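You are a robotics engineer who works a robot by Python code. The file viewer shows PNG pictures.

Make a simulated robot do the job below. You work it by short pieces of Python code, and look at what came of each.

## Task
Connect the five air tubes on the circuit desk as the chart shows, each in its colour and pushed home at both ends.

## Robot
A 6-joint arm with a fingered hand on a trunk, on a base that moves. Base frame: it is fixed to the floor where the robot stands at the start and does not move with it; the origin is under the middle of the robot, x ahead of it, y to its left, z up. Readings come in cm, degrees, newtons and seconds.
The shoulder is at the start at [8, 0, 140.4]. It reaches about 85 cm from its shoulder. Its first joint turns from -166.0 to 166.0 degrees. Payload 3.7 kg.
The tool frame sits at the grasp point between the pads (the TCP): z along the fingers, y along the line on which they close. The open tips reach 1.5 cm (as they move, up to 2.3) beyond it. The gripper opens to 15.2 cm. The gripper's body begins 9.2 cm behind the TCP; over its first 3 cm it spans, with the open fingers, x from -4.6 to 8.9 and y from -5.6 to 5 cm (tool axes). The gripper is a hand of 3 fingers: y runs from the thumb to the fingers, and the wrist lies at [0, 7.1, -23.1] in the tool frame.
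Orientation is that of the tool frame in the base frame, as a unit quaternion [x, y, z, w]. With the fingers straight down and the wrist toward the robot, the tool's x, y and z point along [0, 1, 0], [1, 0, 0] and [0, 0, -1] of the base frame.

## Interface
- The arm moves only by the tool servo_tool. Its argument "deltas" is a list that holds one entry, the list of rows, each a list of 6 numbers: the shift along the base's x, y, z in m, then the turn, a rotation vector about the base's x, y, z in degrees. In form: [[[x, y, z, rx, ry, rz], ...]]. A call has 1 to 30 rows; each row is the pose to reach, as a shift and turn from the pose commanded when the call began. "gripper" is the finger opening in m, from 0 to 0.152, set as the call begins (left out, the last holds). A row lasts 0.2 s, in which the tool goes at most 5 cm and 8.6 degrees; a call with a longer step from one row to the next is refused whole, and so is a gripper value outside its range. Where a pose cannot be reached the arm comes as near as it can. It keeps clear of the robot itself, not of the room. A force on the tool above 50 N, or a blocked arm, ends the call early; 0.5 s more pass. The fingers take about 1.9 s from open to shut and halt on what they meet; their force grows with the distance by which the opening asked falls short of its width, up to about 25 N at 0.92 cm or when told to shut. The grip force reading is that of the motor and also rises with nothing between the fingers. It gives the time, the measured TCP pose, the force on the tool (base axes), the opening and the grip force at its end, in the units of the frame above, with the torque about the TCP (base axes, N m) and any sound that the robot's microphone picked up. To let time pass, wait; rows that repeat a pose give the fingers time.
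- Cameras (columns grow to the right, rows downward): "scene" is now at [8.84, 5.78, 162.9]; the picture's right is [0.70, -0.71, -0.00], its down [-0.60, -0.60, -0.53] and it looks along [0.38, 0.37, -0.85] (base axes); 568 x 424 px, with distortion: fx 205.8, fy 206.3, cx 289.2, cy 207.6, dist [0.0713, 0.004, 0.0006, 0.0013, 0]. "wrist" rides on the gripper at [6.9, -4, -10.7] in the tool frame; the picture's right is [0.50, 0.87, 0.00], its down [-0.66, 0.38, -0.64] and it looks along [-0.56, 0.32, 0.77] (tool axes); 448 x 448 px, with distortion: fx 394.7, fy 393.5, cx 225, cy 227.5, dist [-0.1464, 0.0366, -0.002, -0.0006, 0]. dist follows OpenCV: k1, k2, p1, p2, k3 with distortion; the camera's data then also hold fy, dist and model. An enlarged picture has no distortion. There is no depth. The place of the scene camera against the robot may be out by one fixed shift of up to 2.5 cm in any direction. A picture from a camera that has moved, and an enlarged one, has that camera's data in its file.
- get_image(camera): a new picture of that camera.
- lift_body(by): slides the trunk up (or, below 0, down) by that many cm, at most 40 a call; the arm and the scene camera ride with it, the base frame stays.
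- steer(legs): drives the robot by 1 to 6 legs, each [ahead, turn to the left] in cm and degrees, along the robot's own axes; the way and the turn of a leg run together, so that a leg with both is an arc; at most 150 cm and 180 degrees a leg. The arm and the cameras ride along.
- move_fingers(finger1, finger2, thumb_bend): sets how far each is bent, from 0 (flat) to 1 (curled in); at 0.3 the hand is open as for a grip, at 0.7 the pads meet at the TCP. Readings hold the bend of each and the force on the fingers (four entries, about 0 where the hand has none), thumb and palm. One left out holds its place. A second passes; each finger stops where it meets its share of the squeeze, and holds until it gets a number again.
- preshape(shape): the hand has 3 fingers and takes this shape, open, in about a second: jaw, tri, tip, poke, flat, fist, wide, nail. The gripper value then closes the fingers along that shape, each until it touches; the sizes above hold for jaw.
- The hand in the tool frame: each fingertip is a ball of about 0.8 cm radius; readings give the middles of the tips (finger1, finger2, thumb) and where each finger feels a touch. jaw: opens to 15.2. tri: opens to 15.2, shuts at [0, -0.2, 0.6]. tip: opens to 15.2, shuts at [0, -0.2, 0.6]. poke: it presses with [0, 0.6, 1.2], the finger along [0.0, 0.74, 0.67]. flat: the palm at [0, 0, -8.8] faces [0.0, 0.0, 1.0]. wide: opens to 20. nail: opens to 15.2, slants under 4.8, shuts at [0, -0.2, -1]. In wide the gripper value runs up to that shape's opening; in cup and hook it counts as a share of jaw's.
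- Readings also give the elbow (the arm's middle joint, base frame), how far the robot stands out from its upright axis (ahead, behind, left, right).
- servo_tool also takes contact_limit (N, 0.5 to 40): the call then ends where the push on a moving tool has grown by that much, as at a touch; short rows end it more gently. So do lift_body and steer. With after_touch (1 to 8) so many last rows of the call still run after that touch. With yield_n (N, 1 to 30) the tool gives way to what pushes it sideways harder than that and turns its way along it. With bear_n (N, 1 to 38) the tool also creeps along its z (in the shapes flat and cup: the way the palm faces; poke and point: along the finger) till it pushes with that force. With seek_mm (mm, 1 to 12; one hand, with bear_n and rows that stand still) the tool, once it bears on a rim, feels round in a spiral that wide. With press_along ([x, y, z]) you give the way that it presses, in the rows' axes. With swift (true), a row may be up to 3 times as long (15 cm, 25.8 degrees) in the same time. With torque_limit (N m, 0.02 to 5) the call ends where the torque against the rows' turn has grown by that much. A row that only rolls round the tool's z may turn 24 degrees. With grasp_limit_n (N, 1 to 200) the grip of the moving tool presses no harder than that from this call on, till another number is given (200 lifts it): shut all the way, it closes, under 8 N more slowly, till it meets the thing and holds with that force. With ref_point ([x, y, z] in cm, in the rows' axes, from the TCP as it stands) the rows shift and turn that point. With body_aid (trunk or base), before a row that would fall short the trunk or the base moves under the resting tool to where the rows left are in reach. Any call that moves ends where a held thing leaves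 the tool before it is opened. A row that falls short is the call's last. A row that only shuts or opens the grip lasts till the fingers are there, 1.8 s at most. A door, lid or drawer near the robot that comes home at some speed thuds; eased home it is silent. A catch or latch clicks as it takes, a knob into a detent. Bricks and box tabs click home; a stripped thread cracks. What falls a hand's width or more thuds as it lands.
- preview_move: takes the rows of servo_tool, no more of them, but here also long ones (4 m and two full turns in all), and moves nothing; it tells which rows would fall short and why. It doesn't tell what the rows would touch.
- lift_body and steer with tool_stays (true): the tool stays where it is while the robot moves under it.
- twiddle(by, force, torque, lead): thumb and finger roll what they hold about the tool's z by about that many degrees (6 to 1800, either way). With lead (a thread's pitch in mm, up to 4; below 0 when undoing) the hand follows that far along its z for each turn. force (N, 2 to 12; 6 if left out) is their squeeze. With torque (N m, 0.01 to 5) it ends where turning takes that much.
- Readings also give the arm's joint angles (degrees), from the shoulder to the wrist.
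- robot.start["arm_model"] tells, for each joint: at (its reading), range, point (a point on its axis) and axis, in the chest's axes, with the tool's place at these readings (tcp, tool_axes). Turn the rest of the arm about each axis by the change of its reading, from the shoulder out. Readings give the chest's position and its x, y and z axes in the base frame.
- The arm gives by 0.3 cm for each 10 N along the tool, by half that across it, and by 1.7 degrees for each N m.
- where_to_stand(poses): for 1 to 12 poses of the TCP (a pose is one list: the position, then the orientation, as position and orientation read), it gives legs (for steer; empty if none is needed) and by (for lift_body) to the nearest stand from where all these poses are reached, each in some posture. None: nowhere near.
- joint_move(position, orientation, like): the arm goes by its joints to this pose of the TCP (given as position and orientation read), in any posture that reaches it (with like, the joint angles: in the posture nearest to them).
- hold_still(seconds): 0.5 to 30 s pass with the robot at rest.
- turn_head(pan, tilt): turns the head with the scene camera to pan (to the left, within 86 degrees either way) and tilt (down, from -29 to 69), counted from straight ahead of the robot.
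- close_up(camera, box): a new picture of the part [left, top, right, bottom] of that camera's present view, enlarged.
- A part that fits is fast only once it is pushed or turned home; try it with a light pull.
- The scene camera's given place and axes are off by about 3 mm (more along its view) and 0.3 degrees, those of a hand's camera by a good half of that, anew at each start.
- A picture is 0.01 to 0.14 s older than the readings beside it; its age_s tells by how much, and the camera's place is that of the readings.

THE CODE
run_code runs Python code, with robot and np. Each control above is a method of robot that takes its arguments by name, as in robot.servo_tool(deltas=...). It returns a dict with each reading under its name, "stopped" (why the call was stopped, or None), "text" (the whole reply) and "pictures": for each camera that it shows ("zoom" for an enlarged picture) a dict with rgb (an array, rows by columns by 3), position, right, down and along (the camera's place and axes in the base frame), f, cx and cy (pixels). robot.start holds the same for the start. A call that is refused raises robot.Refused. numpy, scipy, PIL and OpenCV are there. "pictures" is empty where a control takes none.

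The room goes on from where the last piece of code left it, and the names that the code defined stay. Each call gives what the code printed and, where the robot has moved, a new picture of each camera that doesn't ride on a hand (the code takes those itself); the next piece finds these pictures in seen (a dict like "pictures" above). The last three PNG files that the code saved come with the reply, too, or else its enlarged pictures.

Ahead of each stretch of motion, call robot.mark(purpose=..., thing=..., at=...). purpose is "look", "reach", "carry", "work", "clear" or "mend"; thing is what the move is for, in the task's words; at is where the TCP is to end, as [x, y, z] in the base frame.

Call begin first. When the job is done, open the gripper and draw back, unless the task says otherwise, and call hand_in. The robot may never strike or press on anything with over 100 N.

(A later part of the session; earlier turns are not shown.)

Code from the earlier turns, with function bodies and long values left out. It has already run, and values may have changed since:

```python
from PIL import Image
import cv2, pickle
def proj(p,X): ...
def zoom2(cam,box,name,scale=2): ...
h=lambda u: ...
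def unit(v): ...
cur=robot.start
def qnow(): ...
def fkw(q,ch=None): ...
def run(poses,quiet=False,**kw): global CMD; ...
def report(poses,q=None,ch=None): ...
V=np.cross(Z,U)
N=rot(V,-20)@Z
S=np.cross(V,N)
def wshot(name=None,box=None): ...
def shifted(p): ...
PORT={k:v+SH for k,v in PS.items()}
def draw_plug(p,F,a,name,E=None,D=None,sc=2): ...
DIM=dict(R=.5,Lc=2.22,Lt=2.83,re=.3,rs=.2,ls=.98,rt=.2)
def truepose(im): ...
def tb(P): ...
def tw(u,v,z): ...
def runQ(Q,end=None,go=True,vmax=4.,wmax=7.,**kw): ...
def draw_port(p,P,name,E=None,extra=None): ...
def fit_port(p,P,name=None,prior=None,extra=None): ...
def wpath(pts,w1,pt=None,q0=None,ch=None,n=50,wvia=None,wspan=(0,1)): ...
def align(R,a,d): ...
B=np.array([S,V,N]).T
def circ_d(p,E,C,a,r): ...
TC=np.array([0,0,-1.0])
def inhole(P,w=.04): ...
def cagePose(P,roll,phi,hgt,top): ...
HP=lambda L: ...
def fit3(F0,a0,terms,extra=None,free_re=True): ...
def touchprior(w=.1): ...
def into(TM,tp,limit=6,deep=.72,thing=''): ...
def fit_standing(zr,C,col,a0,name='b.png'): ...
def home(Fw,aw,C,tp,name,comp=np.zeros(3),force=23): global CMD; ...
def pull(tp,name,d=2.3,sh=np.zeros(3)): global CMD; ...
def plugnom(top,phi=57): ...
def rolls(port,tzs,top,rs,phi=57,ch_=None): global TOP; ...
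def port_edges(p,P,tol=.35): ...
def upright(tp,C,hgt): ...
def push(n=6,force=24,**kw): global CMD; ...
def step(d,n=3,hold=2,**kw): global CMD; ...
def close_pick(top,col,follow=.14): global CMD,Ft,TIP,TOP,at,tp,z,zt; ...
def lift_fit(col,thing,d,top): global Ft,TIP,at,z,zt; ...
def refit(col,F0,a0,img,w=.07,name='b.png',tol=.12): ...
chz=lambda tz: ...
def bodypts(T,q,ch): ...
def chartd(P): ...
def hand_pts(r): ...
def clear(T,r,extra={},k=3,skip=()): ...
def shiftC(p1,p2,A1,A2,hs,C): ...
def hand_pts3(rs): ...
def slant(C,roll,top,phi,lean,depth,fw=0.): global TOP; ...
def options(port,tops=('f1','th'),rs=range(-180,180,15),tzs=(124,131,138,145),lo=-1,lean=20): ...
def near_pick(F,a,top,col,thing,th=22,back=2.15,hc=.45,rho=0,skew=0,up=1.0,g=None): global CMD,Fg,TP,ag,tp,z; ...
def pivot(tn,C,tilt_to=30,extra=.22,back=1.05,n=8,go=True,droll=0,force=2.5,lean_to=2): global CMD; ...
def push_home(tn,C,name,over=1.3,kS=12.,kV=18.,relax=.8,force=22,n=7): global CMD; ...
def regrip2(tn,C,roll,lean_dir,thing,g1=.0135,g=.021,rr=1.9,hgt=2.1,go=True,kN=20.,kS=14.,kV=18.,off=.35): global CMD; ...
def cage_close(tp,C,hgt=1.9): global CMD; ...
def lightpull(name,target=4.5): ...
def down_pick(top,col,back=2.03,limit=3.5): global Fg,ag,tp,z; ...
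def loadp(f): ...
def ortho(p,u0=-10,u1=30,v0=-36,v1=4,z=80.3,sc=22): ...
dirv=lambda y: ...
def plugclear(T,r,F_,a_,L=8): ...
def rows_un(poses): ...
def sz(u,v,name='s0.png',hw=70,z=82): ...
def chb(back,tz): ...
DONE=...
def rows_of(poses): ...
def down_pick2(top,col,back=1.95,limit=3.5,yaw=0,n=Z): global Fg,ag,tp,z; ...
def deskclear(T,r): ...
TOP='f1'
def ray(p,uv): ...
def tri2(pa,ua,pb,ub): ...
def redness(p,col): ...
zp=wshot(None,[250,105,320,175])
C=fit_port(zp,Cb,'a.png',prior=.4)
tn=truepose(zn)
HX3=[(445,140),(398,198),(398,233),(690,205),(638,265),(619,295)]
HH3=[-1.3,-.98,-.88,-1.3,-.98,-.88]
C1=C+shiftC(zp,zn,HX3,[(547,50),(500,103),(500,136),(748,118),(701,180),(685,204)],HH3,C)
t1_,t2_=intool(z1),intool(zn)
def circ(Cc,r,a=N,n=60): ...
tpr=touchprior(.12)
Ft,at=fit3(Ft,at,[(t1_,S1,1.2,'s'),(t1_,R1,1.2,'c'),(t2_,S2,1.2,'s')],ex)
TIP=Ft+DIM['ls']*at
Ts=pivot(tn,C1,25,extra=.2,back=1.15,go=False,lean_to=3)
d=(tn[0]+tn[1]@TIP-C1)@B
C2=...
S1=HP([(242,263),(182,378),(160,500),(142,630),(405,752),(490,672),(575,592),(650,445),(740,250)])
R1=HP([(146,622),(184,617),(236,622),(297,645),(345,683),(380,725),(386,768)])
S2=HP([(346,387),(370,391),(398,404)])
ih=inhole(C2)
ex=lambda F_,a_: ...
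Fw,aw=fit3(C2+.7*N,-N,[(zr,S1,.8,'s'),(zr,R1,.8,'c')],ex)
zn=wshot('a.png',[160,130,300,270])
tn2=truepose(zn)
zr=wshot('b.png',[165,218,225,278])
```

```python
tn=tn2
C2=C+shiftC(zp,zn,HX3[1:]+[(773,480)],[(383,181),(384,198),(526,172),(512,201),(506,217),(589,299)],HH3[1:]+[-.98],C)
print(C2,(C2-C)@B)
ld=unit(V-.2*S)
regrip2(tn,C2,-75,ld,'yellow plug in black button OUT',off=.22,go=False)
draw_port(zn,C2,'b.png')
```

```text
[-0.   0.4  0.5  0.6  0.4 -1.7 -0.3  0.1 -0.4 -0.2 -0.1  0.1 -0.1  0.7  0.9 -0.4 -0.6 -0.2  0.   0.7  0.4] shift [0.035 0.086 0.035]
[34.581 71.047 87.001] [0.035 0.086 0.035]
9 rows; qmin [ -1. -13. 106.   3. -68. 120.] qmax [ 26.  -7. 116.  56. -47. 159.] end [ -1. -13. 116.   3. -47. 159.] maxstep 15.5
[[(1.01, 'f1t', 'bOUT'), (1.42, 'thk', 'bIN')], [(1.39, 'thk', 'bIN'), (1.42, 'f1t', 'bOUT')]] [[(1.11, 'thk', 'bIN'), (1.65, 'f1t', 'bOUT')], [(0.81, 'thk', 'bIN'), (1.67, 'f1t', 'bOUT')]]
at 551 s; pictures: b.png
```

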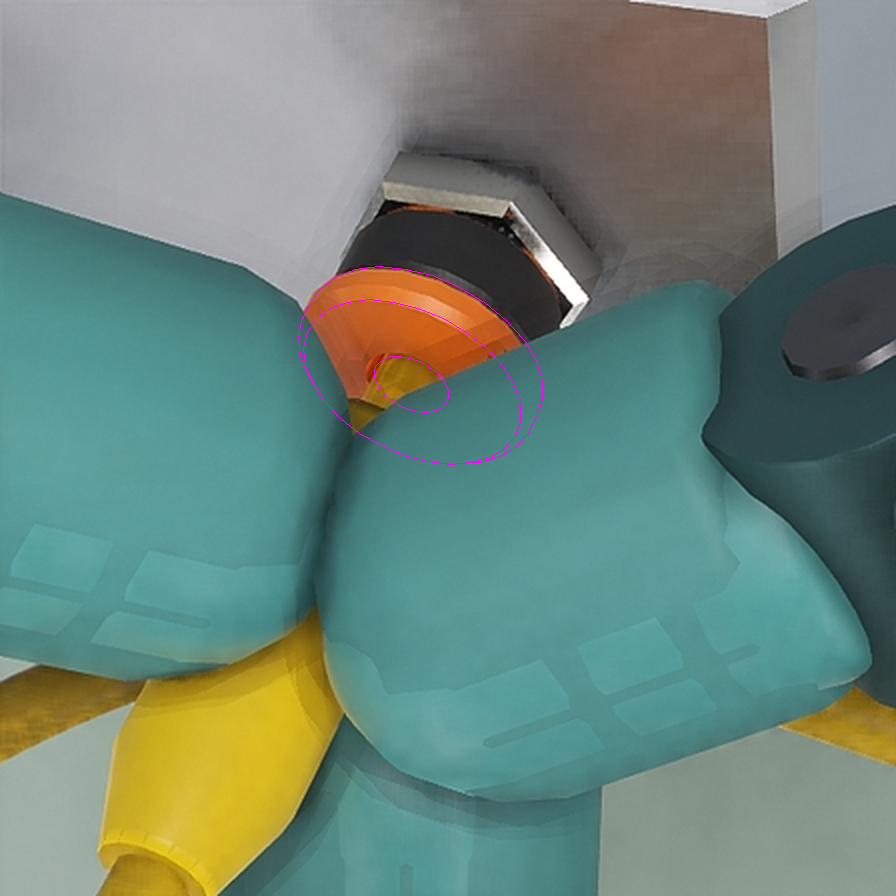

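```python
r=regrip2(tn,C2,-75,ld,'yellow plug in black button OUT',off=.22)
zc=wshot('a.png',[170,120,300,290]); tp=truepose(zc); C3=fit_port(zc,C2,'c.png',prior=.15); w=wshot('b.png')
print(cur['wrist_force'],cur.get('heard'))
```

```text
9 rows; qmin [ -1. -13. 106.   3. -68. 120.] qmax [ 26.  -7. 116.  56. -47. 159.] end [ -1. -13. 116.   3. -47. 159.] maxstep 15.5
[[(1.01, 'f1t', 'bOUT'), (1.42, 'thk', 'bIN')], [(1.39, 'thk', 'bIN'), (1.42, 'f1t', 'bOUT')]] [[(1.11, 'thk', 'bIN'), (1.65, 'f1t', 'bOUT')], [(0.81, 'thk', 'bIN'), (1.67, 'f1t', 'bOUT')]]
t 552.3 stop None p [34.04, 70.73, 88.21] F [-0.1, 0.1, -0.3] M [0.0, 0.06, 0.0] gap 1.37 grip 0.0 q [16.0, -12.2, 0.0, 114.7, 37.3, -56.4, 133.0]
   tips [[1.29, 0.64, -1.03], [-1.46, 0.79, -1.04], [0.02, -1.55, -1.0]] ff [0.1, 0.2, 0.0, 0.1, 0.1, 0.1] bend [0.72, 0.72, 0.58] chest [0.76, 43.76, 139.69]
   >> joints allow a turn about the tool's z of: [20.0, -90.0]
t 553.4 stop None p [33.84, 71.01, 87.91] F [0.4, -0.3, -0.3] M [0.01, -0.01, 0.01] gap 2.05 grip 0.1 q [-1.7, -13.7, 0.0, 116.1, 1.6, -46.9, 160.7]
   tips [[1.59, 0.86, -1.0], [-1.71, 1.0, -0.92], [0.02, -1.93, -0.96]] ff [0.1, 0.0, 0.0, 0.1, 0.0, 0.0] bend [0.71, 0.7, 0.56] chest [0.74, 43.75, 139.69]
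   >> joints allow a turn about the tool's z of: [0.0, -100.0]
port [34.51  71.216 87.074] moved [-0.071  0.169  0.073] n 209 rms 0.41 sd 0.039
[0.4, -0.3, -0.3] None
at 553 s; pictures: scene, a.png, c.png, b.png
```

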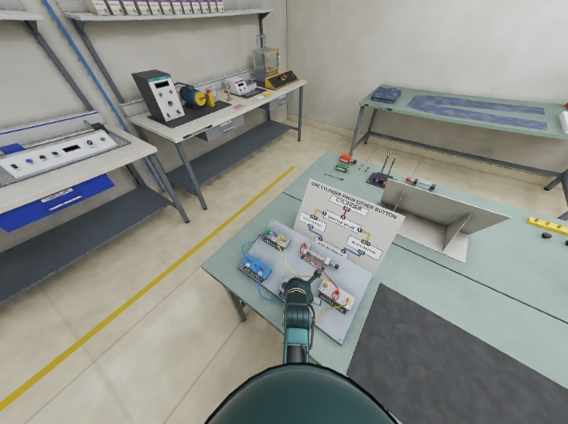

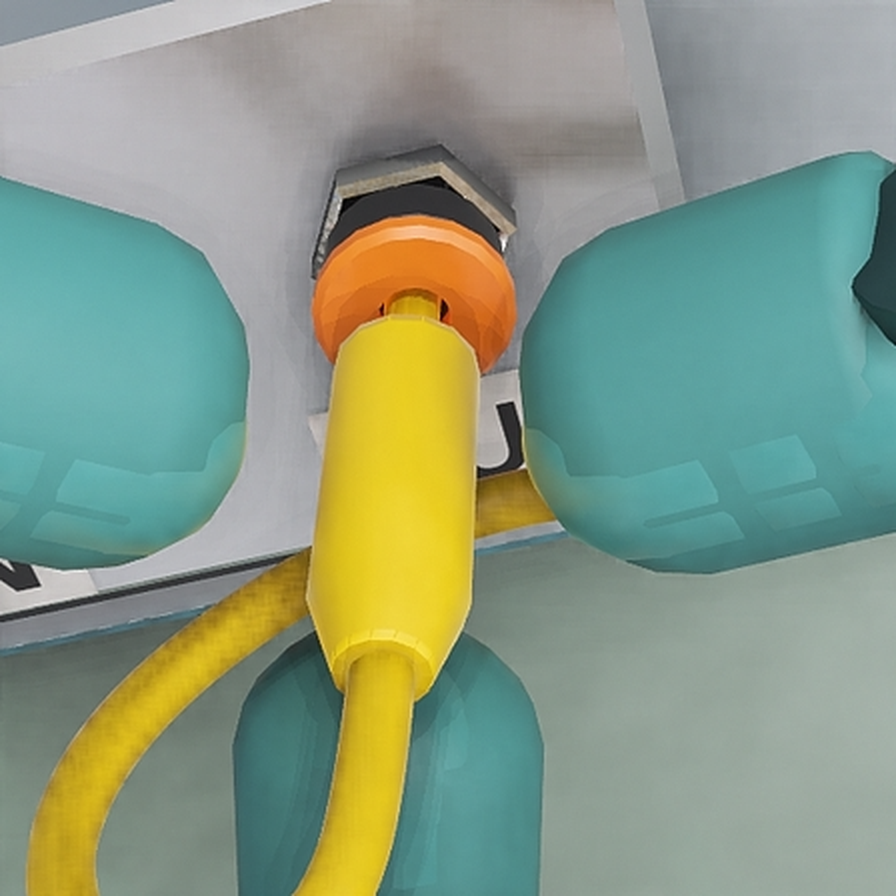

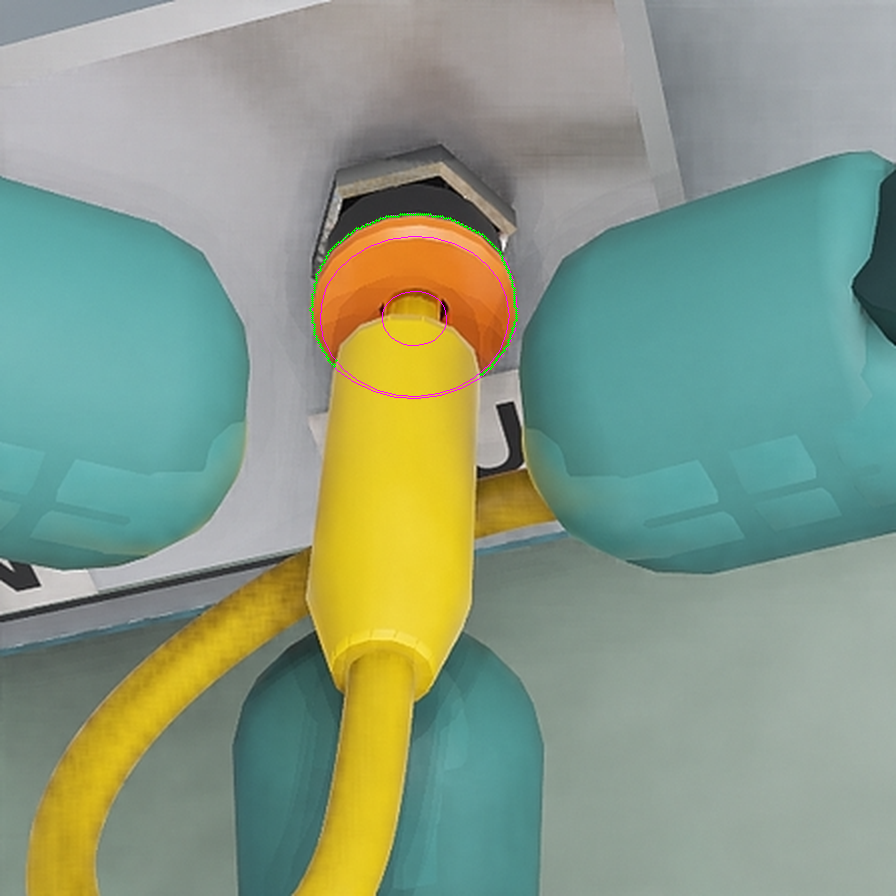

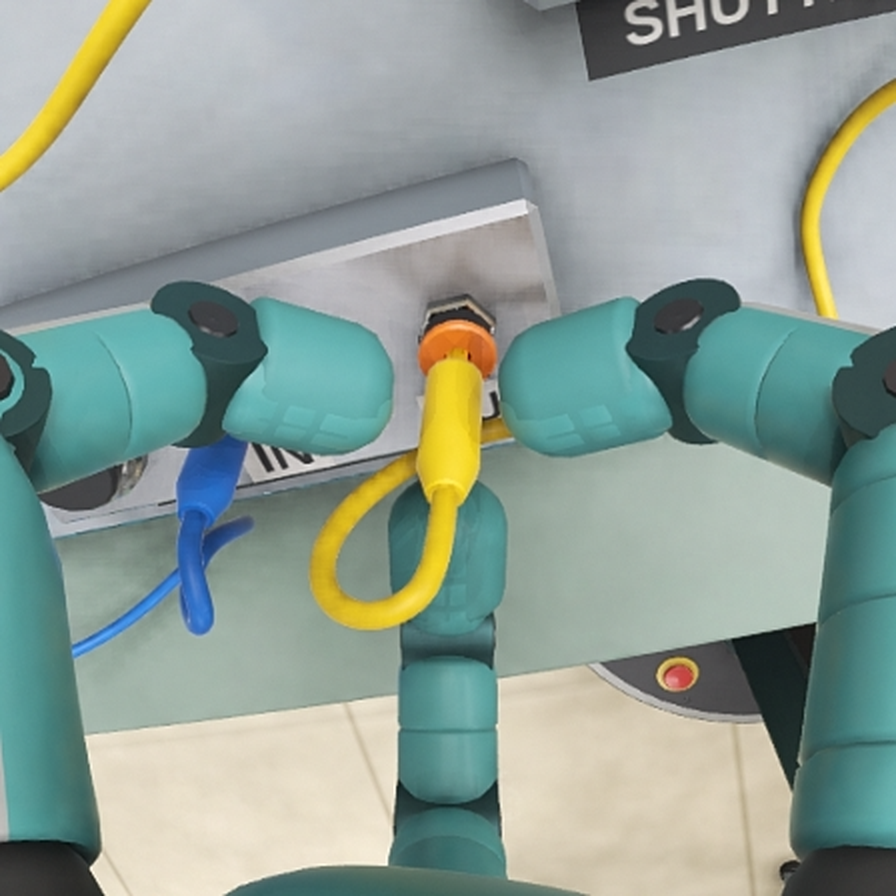

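```python
za=wshot('a.png',[165,215,215,265]);zb=wshot('b.png',[222,195,262,235])
print(cur['fingertips'],[np.round((tp[0]+tp[1]@np.array(t)-C3)@B,2) for t in cur['fingertips']])
```

```text
[[1.59, 0.86, -1.0], [-1.71, 1.0, -0.92], [0.02, -1.93, -0.96]] [array([ 0.23, -1.54,  2.08]), array([-2.19,  0.7 ,  1.99]), array([1.1 , 1.54, 2.03])]
at 553 s; pictures: a.png, b.png
```

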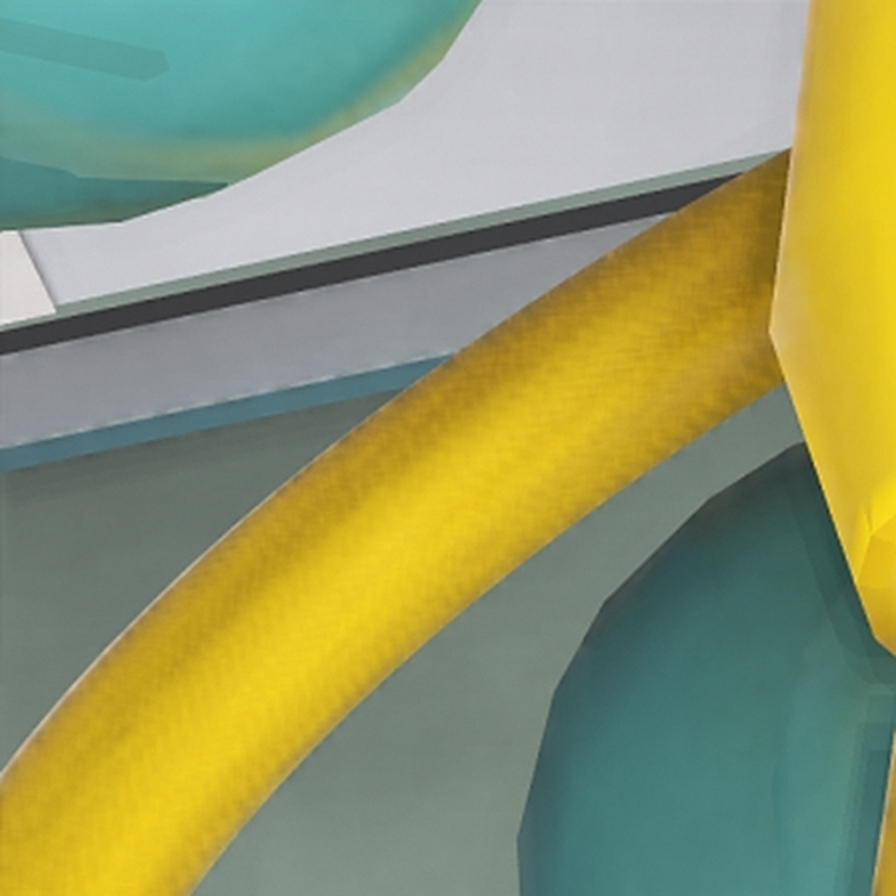

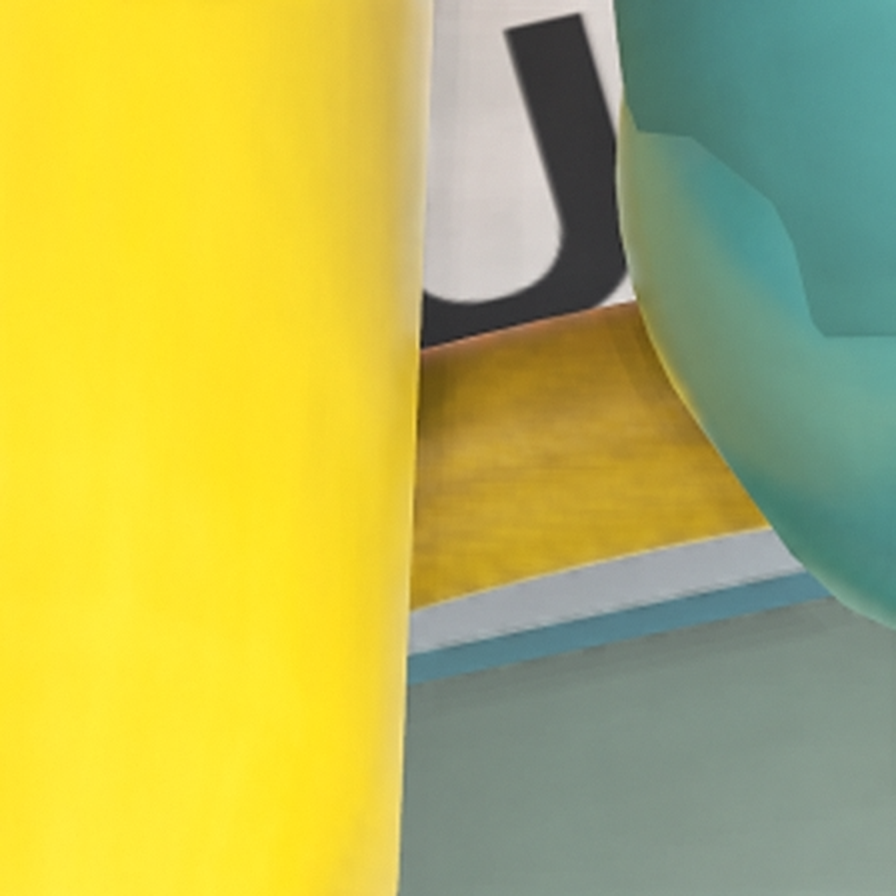

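```python
def tubept(p,A,Bq,m,r=DIM['rt']):
    # A: two points of one edge, Bq: a point on the other edge
    a1,a2=[ray(p,h(u))[1] for u in A];b=ray(p,h(Bq))[1];n=unit(np.cross(a1,a2));w_=np.arcsin(abs(b@n));c=unit(b-.5*(b@n)*n)
    return p['position']+c*r/np.sin(w_/2)
for p,A,Bq in [(za,[(780,155),(600,262)],(785,385)),(za,[(600,262),(440,367)],(620,487)),(za,[(440,367),(250,515)],(480,595)),(za,[(250,515),(100,660)],(300,765)),(zb,[(425,348),(630,303)],(600,560)),(zb,[(425,348),(630,303)],(470,592)),(zc,[(345,690),(340,760)],(412,700))]:
    print(np.round((tubept(p,A,Bq,0)-C3)@B,2))
Fw,aw=fit3(C3+.5*N,-N,[(zc,HP([(336,365),(322,480),(308,595),(328,665),(478,360),(475,480),(471,598),(440,665)]),.8,'s'),(zc,HP([(332,668),(345,647),(380,638),(412,645),(432,668)]),.8,'c')],lambda F_,a_:np.r_[inhole(C3)(F_,a_),circ_d(zc,HP([(355,330),(385,317),(412,315),(445,322),(468,340)]),F_,a_,DIM['R'])])
print('lean',np.degrees(np.arccos(-aw@N)),aw@B,'front',(Fw-C3)@B)
```

```text
[-1.03  1.11  1.34]
[-1.14  1.49  1.41]
[-1.    1.72  1.81]
[-0.75  1.96  2.48]
[-1.21 -0.37  0.65]
[-1.07 -0.19  0.84]
[-0.47  0.38  3.15]
[ 0.3 -0.6 -0.7  0.   0.4 -0.9 -0.  -1.5 -0.4  0.1 -0.3  0.3 -0.3 -0.6 -0.8 -2.   0.5  0.1 -0.6 -0.7  0.2 -0.2] sd [0.097 0.055 0.01  0.025 0.007]
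lean 4.9902673346889355 [ 0.04  -0.077 -0.996] front [-0.107  0.073  0.478]
at 553 s; pictures: none, as the robot has not moved
```

```python
T=cagePose(C3,0,0,2.3,TOP);R=align(np.eye(3),tp[1][:,2],-N)@tp[1];T=(C3+2.3*N-R@TC,R);d=T[0]-tp[0];dn=(d@N)*N;print(d@B)
CMD=tp
r=run([(tp[0]+dn*.8+(d-dn)*.1,R),(tp[0]+dn*1.15+(d-dn)*.25,R)],gripper=.017)
r=run([(tp[0]+dn*g+(d-dn)*f,R) for f,g in ((.5,1.1),(.8,1),(1,.8),(1,.6),(1,.6))],gripper=0.0,grasp_limit_n=25)
print('F',np.array(cur['wrist_force'])@B)
zs=wshot('a.png',[175,140,285,280]); t2=truepose(zs); zr=wshot('b.png',[188,215,246,273]);w=wshot('c.png')
```

```text
[ 0.277 -0.188  0.227]
t 554.0 stop None p [33.94, 71.06, 88.23] F [-0.9, -0.2, 0.2] M [0.02, -0.04, -0.01] gap 1.74 grip 0.2 q [-1.1, -13.6, 0.0, 116.6, 2.7, -47.5, 160.0]
   tips [[1.5, 0.79, -1.0], [-1.43, 0.8, -1.01], [0.03, -1.73, -0.94]] ff [0.0, 0.0, 0.0, 0.1, 0.0, 0.0] bend [0.71, 0.71, 0.58] chest [0.75, 43.76, 139.69]
   >> joints allow a turn about the tool's z of: [0.0, -100.0]
t 555.8 stop None p [33.91, 70.83, 88.21] F [-3.3, -0.2, 0.0] M [0.0, 0.08, 0.04] gap 0.35 grip 25.1 q [-0.7, -13.6, 0.0, 116.7, 3.2, -47.7, 159.6]
   tips [[1.07, 0.69, -1.03], [-0.91, 0.48, -1.01], [0.03, -0.98, -1.01]] ff [21.8, 11.3, 0.0, 0.1, 19.6, 0.0] bend [0.74, 0.74, 0.91] chest [0.62, 43.82, 139.74]
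   >> touch: [[0.54, 0.34, -0.48], [-0.39, 0.31, -0.72], [-0.06, -0.41, -0.79]]
   >> joints allow a turn about the tool's z of: [0.0, -100.0]
F [-3.075  0.469  1.119]
at 556 s; pictures: scene, a.png, b.png, c.png
```

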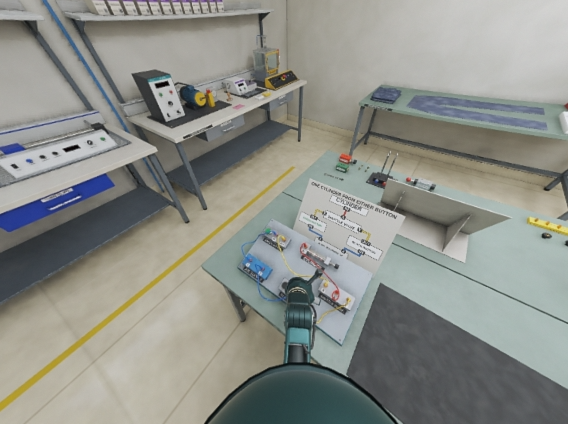

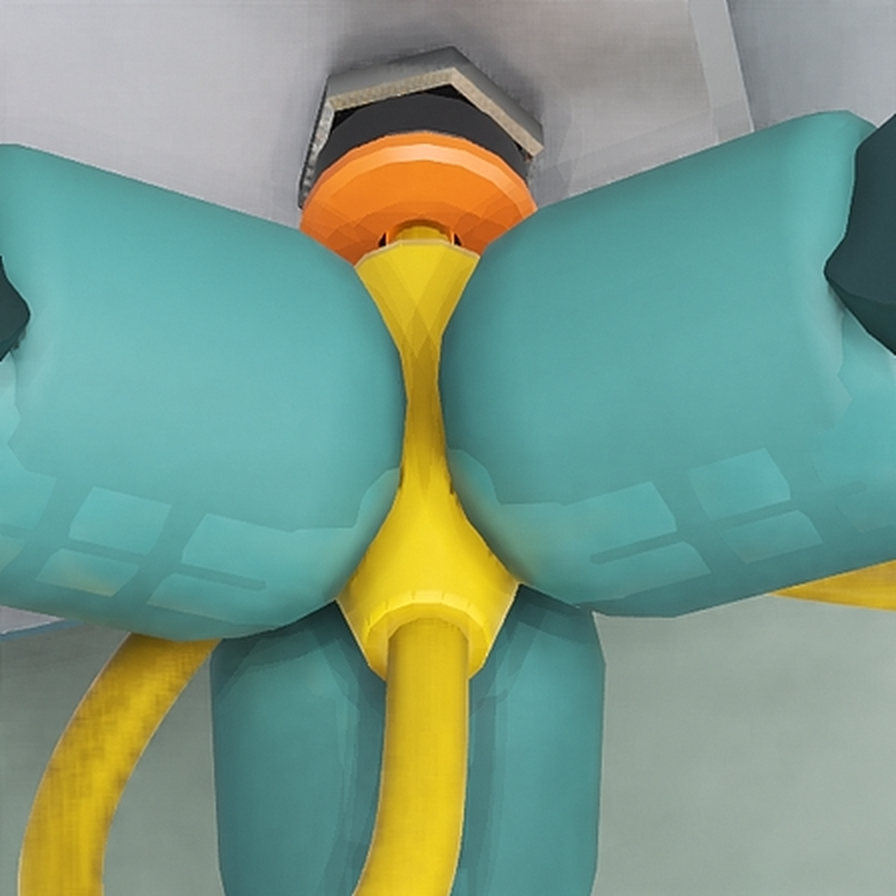

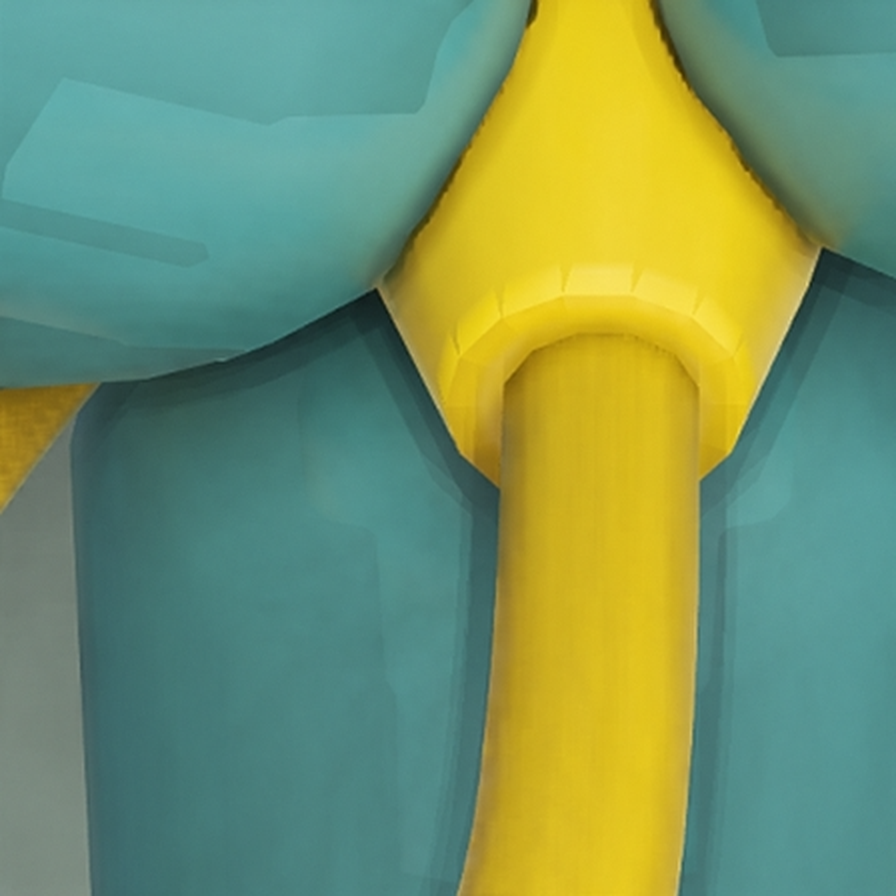

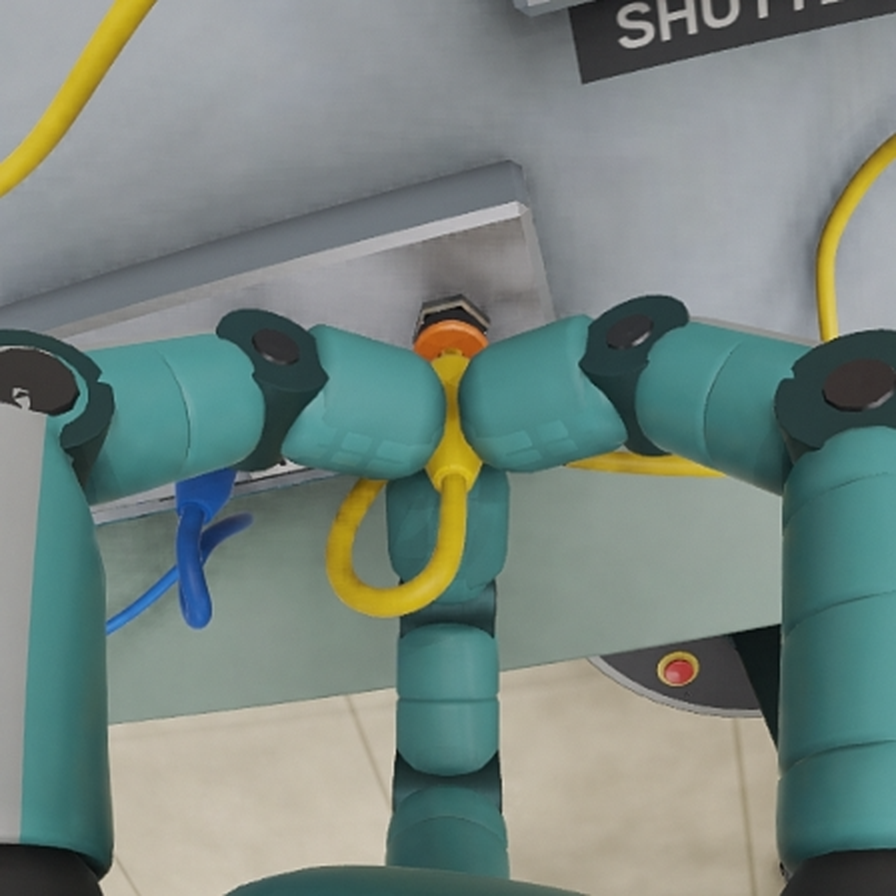

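```python
HXa=[(336,171),(340,185),(443,145),(441,162),(437,177),(514,208),(513,223)]
HXb=[(328,76),(332,96),(455,46),(453,67),(448,86),(543,124),(542,142)]
C5=C3+shiftC(zc,zs,HXa,HXb,[-1.3,-.98,-1.3,-.98,-.88,-1.3,-.98],C3)
S1=HP([(381,288),(410,352),(440,412),(459,452),(495,484),(818,253),(790,325),(760,395),(738,450),(705,480)])
R1=HP([(443,405),(458,360),(502,316),(563,295),(633,296),(693,318),(733,360),(749,408)])
S2=HP([(362,259),(385,246),(420,241),(455,246),(475,254)])
ih=inhole(C5)
ex=lambda F_,a_:np.r_[ih(F_,a_),circ_d(zs,S2,F_,a_,DIM['R'])/1.2]
Fw,aw=fit3(C5+.5*N,-N,[(zr,S1,.8,'s'),(zr,R1,.8,'c')],ex)
print('lean',np.degrees(np.arccos(-aw@N)),aw@B,'front',(Fw-C5)@B,'depth',-(Fw+DIM['ls']*aw-C5)@N)
draw_plug(zs,Fw,aw,'a.png',S2);draw_port(zs,C5,'c.png')
Ft=t2[1].T@(Fw-t2[0]);at=t2[1].T@aw;print(Ft,at)
```

```text
[-0.2  1.3 -0.2 -0.6  1.   0.6  0.3  0.5  0.3 -0.1 -0.2 -1.  -0.9 -0.6  0.2 -0.  -0.1  0.  -0.1 -0.   0.1  0.3 -0.9  0.8] shift [ 0.05  -0.112  0.083]
[-0.3  0.5 -0.4 -0.2 -2.  -1.9  0.1  0.5  2.7 -0.5  1.  -0.2  0.6  0.1 -0.4 -0.3 -1.6  0.9  0.4 -1.9 -3.4  0.8 -0.2 -0.1 -0.7 -0.5  0. ] sd [0.084 0.048 0.008 0.025 0.005]
lean 0.44949390461388283 [ 0.002  0.008 -1.   ] front [-0.138  0.028  0.357] depth 0.6024693431055834
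[ 0.067 -0.036  0.86 ] [ 0.    -0.008  1.   ]
at 556 s; pictures: a.png, c.png
```

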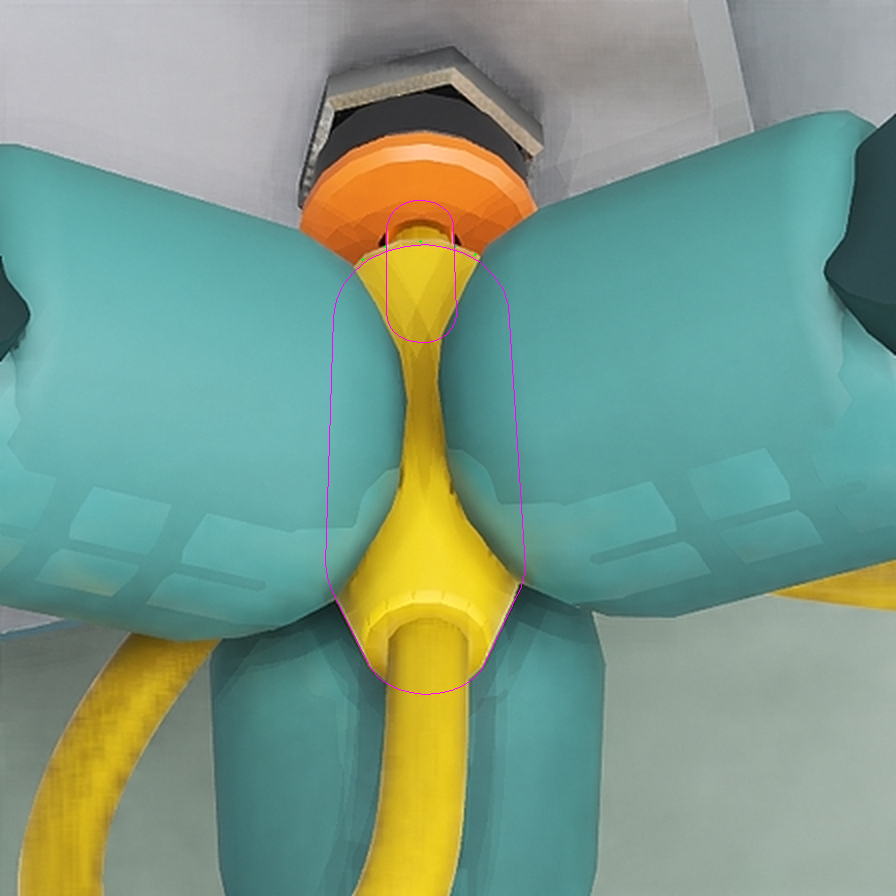

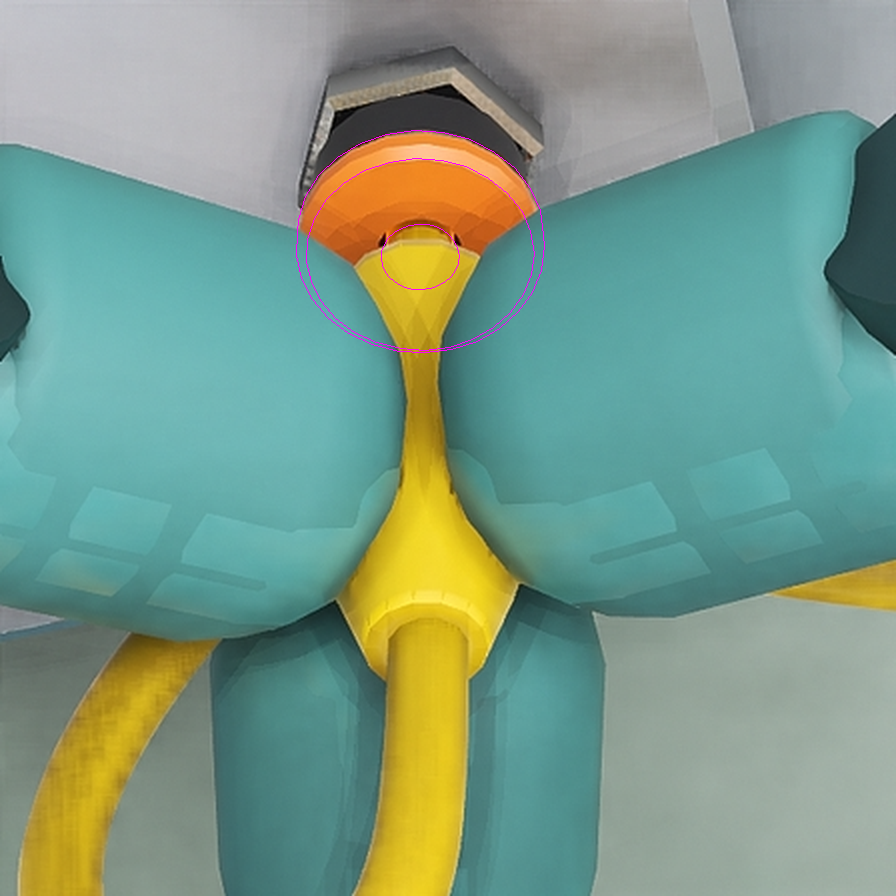

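```python
r=push_home(t2,C5,'yellow plug in black button OUT',over=1.0,relax=.5,force=24)
z4=wshot('a.png',[175,140,285,280]); t4=truepose(z4); print((t4[0]-t2[0])@B)
```

```text
turn [-0.437  0.106  0.   ] shift [-0.128  0.013 -0.   ]
t 557.4 stop None p [34.11, 71.12, 87.57] F [-11.9, -2.7, 20.1] M [-0.07, 0.03, -0.02] gap 0.49 grip 24.7 q [-0.8, -13.0, 0.0, 114.5, 2.8, -46.0, 159.5]
   tips [[1.14, 0.61, -0.98], [-0.85, 0.45, -1.12], [0.0, -0.93, -1.13]] ff [29.0, 13.6, 0.0, 0.0, 22.1, 0.0] bend [0.73, 0.75, 0.91] chest [0.33, 43.51, 139.73]
   >> mean force: [-9.6, -2.53, 15.61]
   >> touch: [[0.57, 0.33, -0.46], [-0.34, 0.24, -0.55], [0.11, -0.43, -0.71]]
   >> joints allow a turn about the tool's z of: [0.0, -110.0]
   >> heard: snap
F [-4.59  -0.248 23.06 ] heard snap
[-0.056 -0.027 -0.642]
at 557 s; pictures: scene, a.png
```

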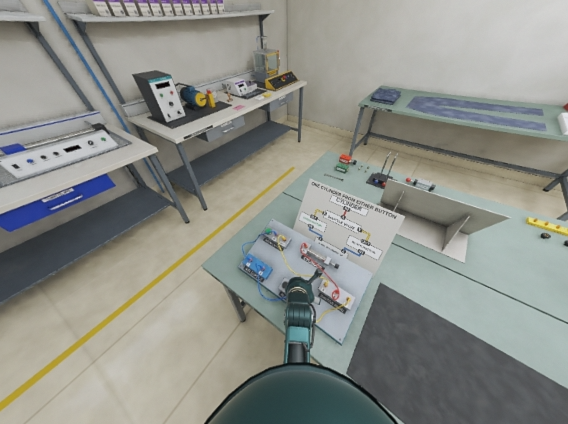

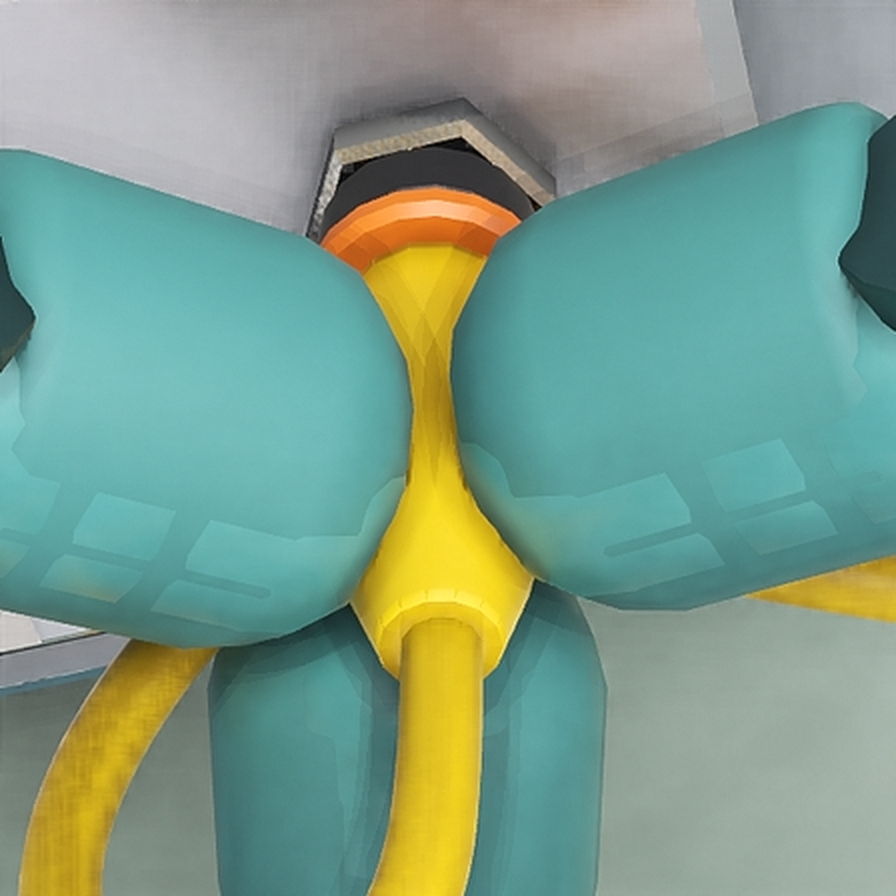

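```python
f1=lightpull('yellow plug in black button OUT',target=4.7)
z5=wshot('a.png',[175,140,285,280]); t5=truepose(z5); print((t5[0]-t2[0])@B)
```

```text
F [-2.7  0.4  6.8] now [-2.7  0.4  6.8] stop None heard None
k 16.877028506857027
F [ 0.1  1.6 -0.6] now [-0.5  2.6 -0.8] stop None heard None
F [-1.3  1.6 -5.8] now [-1.6  1.6 -6.1] stop None heard None
[ 0.078 -0.015 -0.325]
at 561 s; pictures: scene, a.png
```

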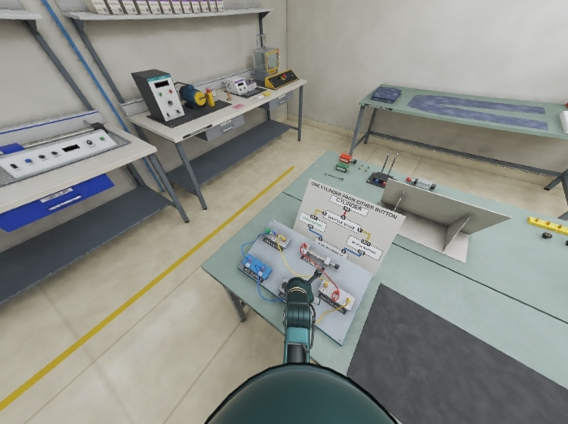

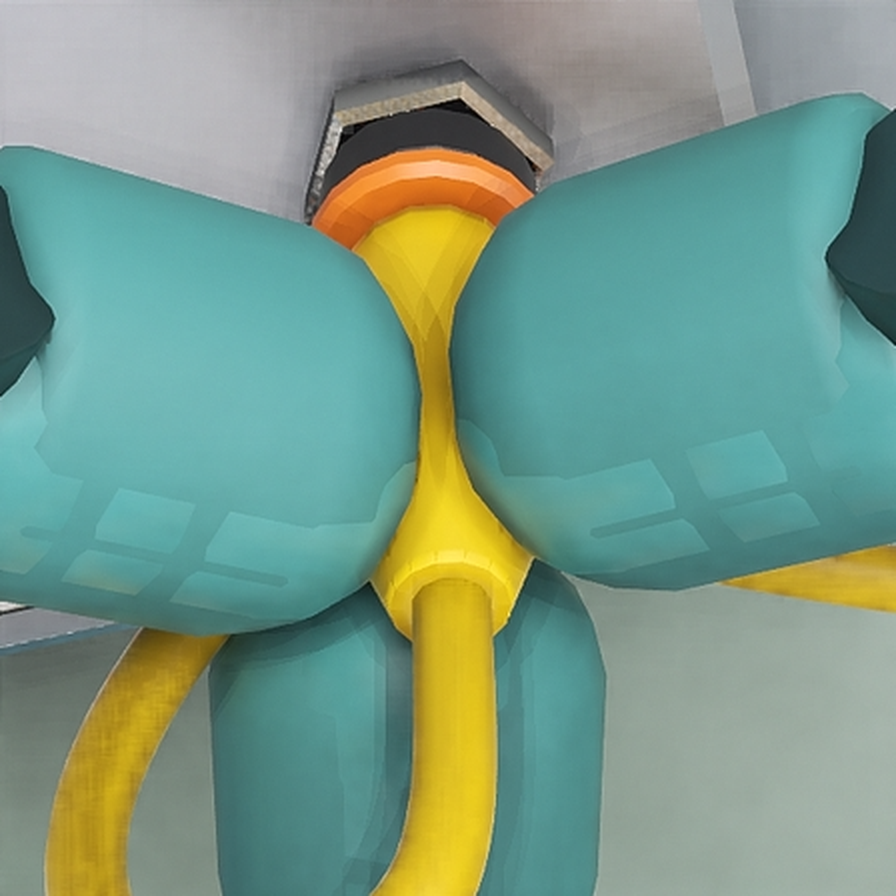

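```python
DONE.append('bOUT')
CMD=(t5[0]+.3*N+.1*S,t5[1])
path=[(t5[0]+x*N+s*S,t5[1]) for x,s in ((-.1,0),(.05,0),(.5,0),(1.5,0),(3.2,0),(5.2,.2),(7.,.6),(8.2,1.))]
report(path);print(robot.preview_move(deltas=[rows_of(path)])['text'][:80])
robot.mark(purpose='clear',thing='yellow plug in black button OUT',at=[float(x) for x in path[-1][0]])
r=run(path,gripper=0.0215)
w=wshot('a.png');print(cur.get('heard'))
```

```text
8 rows; qmin [ -4. -14. 116.  -0. -66. 160.] qmax [ -1. -12. 134.   3. -48. 163.] end [ -4. -12. 134.  -0. -66. 163.] maxstep 4.4
every row is in reach
fingertips at the last pose, as now bent (base frame): [[3
t 562.5 stop None p [32.2, 70.62, 96.13] F [0.3, -0.4, 0.0] M [0.0, -0.02, 0.02] gap 2.14 grip 0.0 q [-4.0, -12.7, 0.0, 134.0, -0.7, -66.1, 163.4]
   tips [[1.68, 0.96, -1.03], [-1.63, 1.09, -0.97], [0.0, -1.89, -1.04]] ff [0.0, 0.0, 0.0, 0.1, 0.0, 0.0] bend [0.7, 0.7, 0.56] chest [0.68, 43.78, 139.71]
   >> joints allow a turn about the tool's z of: [0.0, -70.0]
None
at 563 s; pictures: scene, a.png
```

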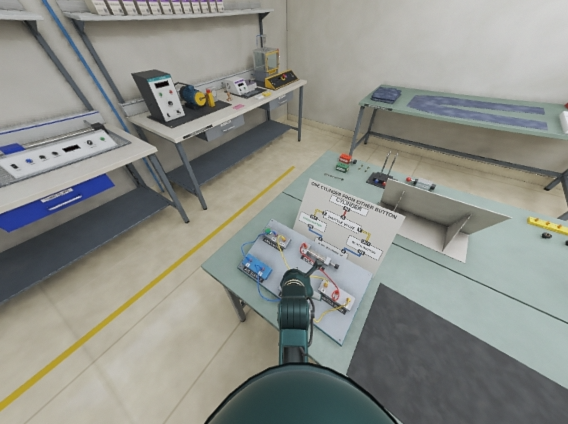

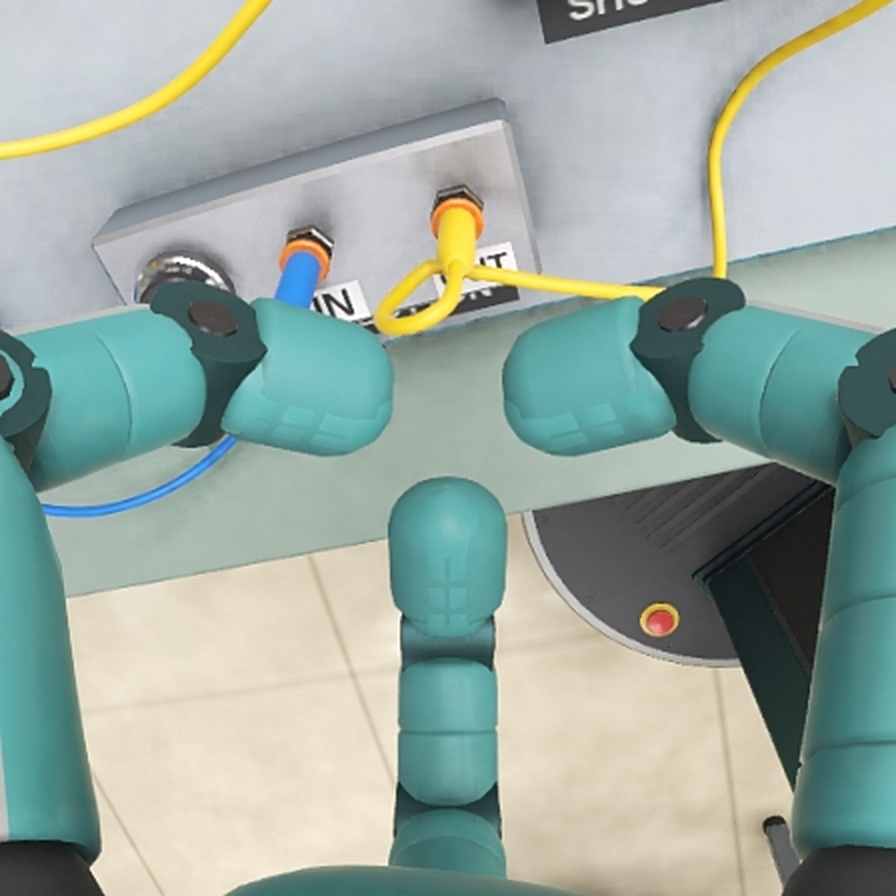

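```python
q0=qnow()
pts=[tw(2.8,13,100.5),tw(5,0,103),tw(4,-17,104)]
Q=wpath(pts,np.array([0,-72,150.]),pt=TC);print(Q.min(0),Q.max(0))
for q_ in Q[::7]:
    T=fkw(q_);print(np.round(tb(T[0]),1),clear(T,5,k=1))
path=runQ(Q,go=False)
txt=robot.preview_move(deltas=[rows_of(path)])['text']
if txt.startswith('every row'):
    robot.mark(purpose='clear',thing='circuit desk',at=[float(x) for x in path[-1][0]])
    r=run(path,gripper=.08)
    za=zoom2('scene',[228,218,372,350],'a.png')
```

```text
[ -4.    -13.224 134.     -0.7   -72.    150.   ] [ 53.519  -4.478 143.242   0.    -66.1   163.4  ]
[ 0.7 18.  96.2] [(7.73, 'tht', 'bIN')]
[ 2.5 14.8 98.7] [(8.53, 'f2t', 'bOUT')]
[  3.9  10.6 100.3] [(9.9, 'tht', 'X')]
[  5.    5.2 101.4] [(10.68, 'tht', 'A')]
[  5.4  -0.3 102.1] [(10.6, 'f2t', 'Y')]
[  5.4  -5.9 102.6] [(11.54, 'f2k', 'Y')]
[  5.  -11.6 103. ] [(13.88, 'f2k', 'Y')]
[  4.2 -17.5 103.1] [(16.8, 'f2k', 'panel')]
13 rows; qmin [ -3. -13. 134.  -0. -72. 150.] qmax [ 54.  -4. 143.  -0. -66. 163.] end [ 54.  -4. 138.  -0. -72. 150.] maxstep 6.1
every row is in reach
fingertips at the last pose, as now bent (base frame): [[41.4, 35.1, 104.6], [41.2, 38.1, 103.1], [44.0, 37.1, 104.6]]
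t 565.5 stop None p [42.56, 36.33, 103.33] F [1.1, 0.0, 0.9] M [-0.01, -0.02, -0.02] gap 7.92 grip 0.0 q [54.1, -4.7, 0.0, 138.5, 0.5, -72.2, 149.8]
   tips [[4.2, 2.36, 0.6], [-4.11, 2.48, 0.68], [0.02, -4.84, 0.6]] ff [0.0, 0.1, 0.1, 0.0, 0.1, 0.0] bend [0.49, 0.49, 0.49] chest [0.69, 43.76, 139.72]
   >> joints allow a turn about the tool's z of: [10.0, -60.0]
at 566 s; pictures: scene, a.png
```

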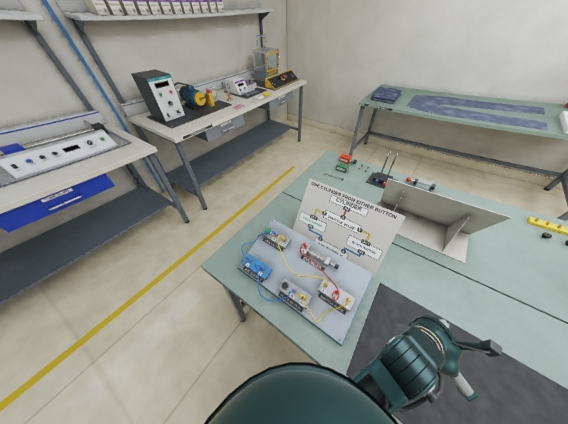

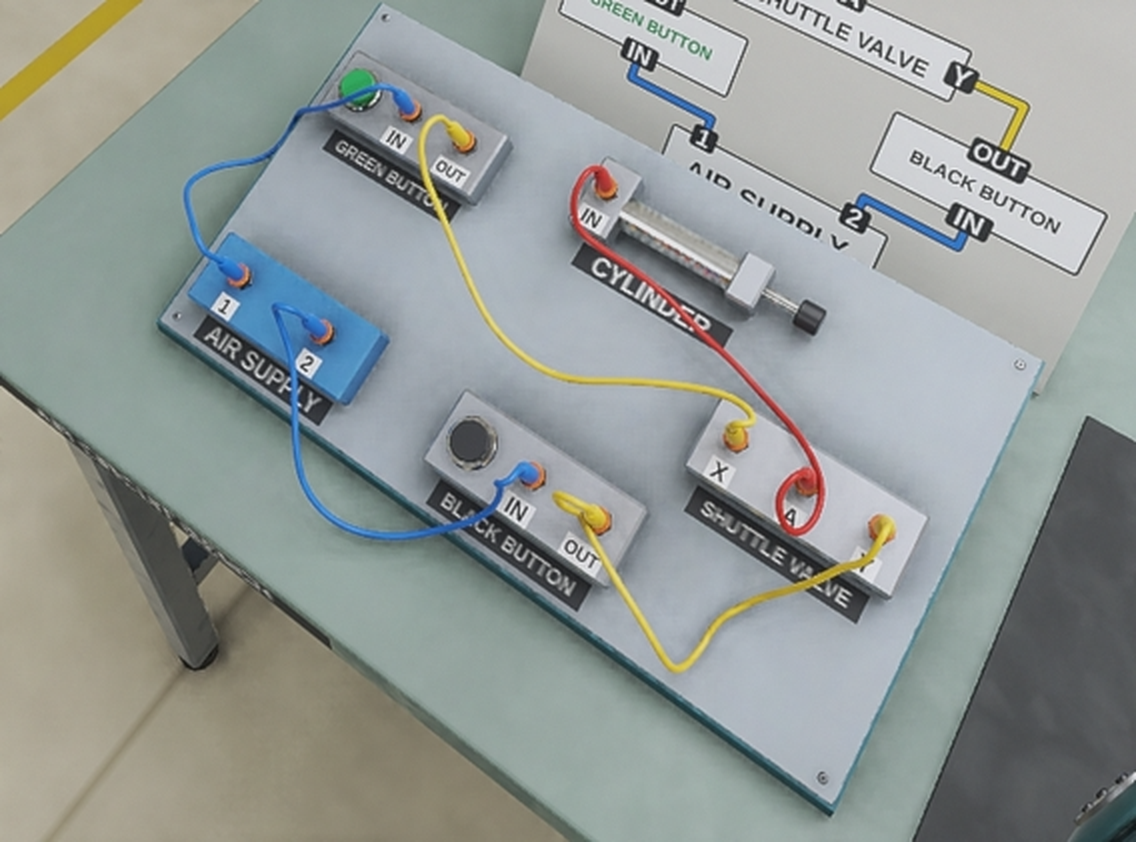

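```python
zc_=zoom2('scene',[290,175,410,275],'a.png')
sc=robot.get_image(camera='scene')['pictures']['scene'];tiles=[]
for k in ['s1','s2','gIN','gOUT','bIN','bOUT','X','A','Y','cIN']:
    uv=proj(shifted(sc),[PORT[k]+1.2*N])[0];x,y=int(round(uv[0])),int(round(uv[1]))
    p=robot.close_up(camera='scene',box=[x-8,y-6,x+8,y+6])['pictures']['zoom']
    im=np.array(Image.fromarray(p['rgb']).resize((400,300),Image.LANCZOS))
    q=shifted(p);s_=400/p['rgb'].shape[1]
    # expected rear rim of a seated plug
    cv2.putText(im,k,(8,26),cv2.FONT_HERSHEY_SIMPLEX,.9,(0,0,0),2);tiles.append(im)
tiles+=[np.zeros_like(tiles[0])]*2
Image.fromarray(np.vstack([np.hstack(tiles[i:i+4]) for i in (0,4,8)])).save('b.png')
```

```text
at 566 s; pictures: a.png, b.png
```

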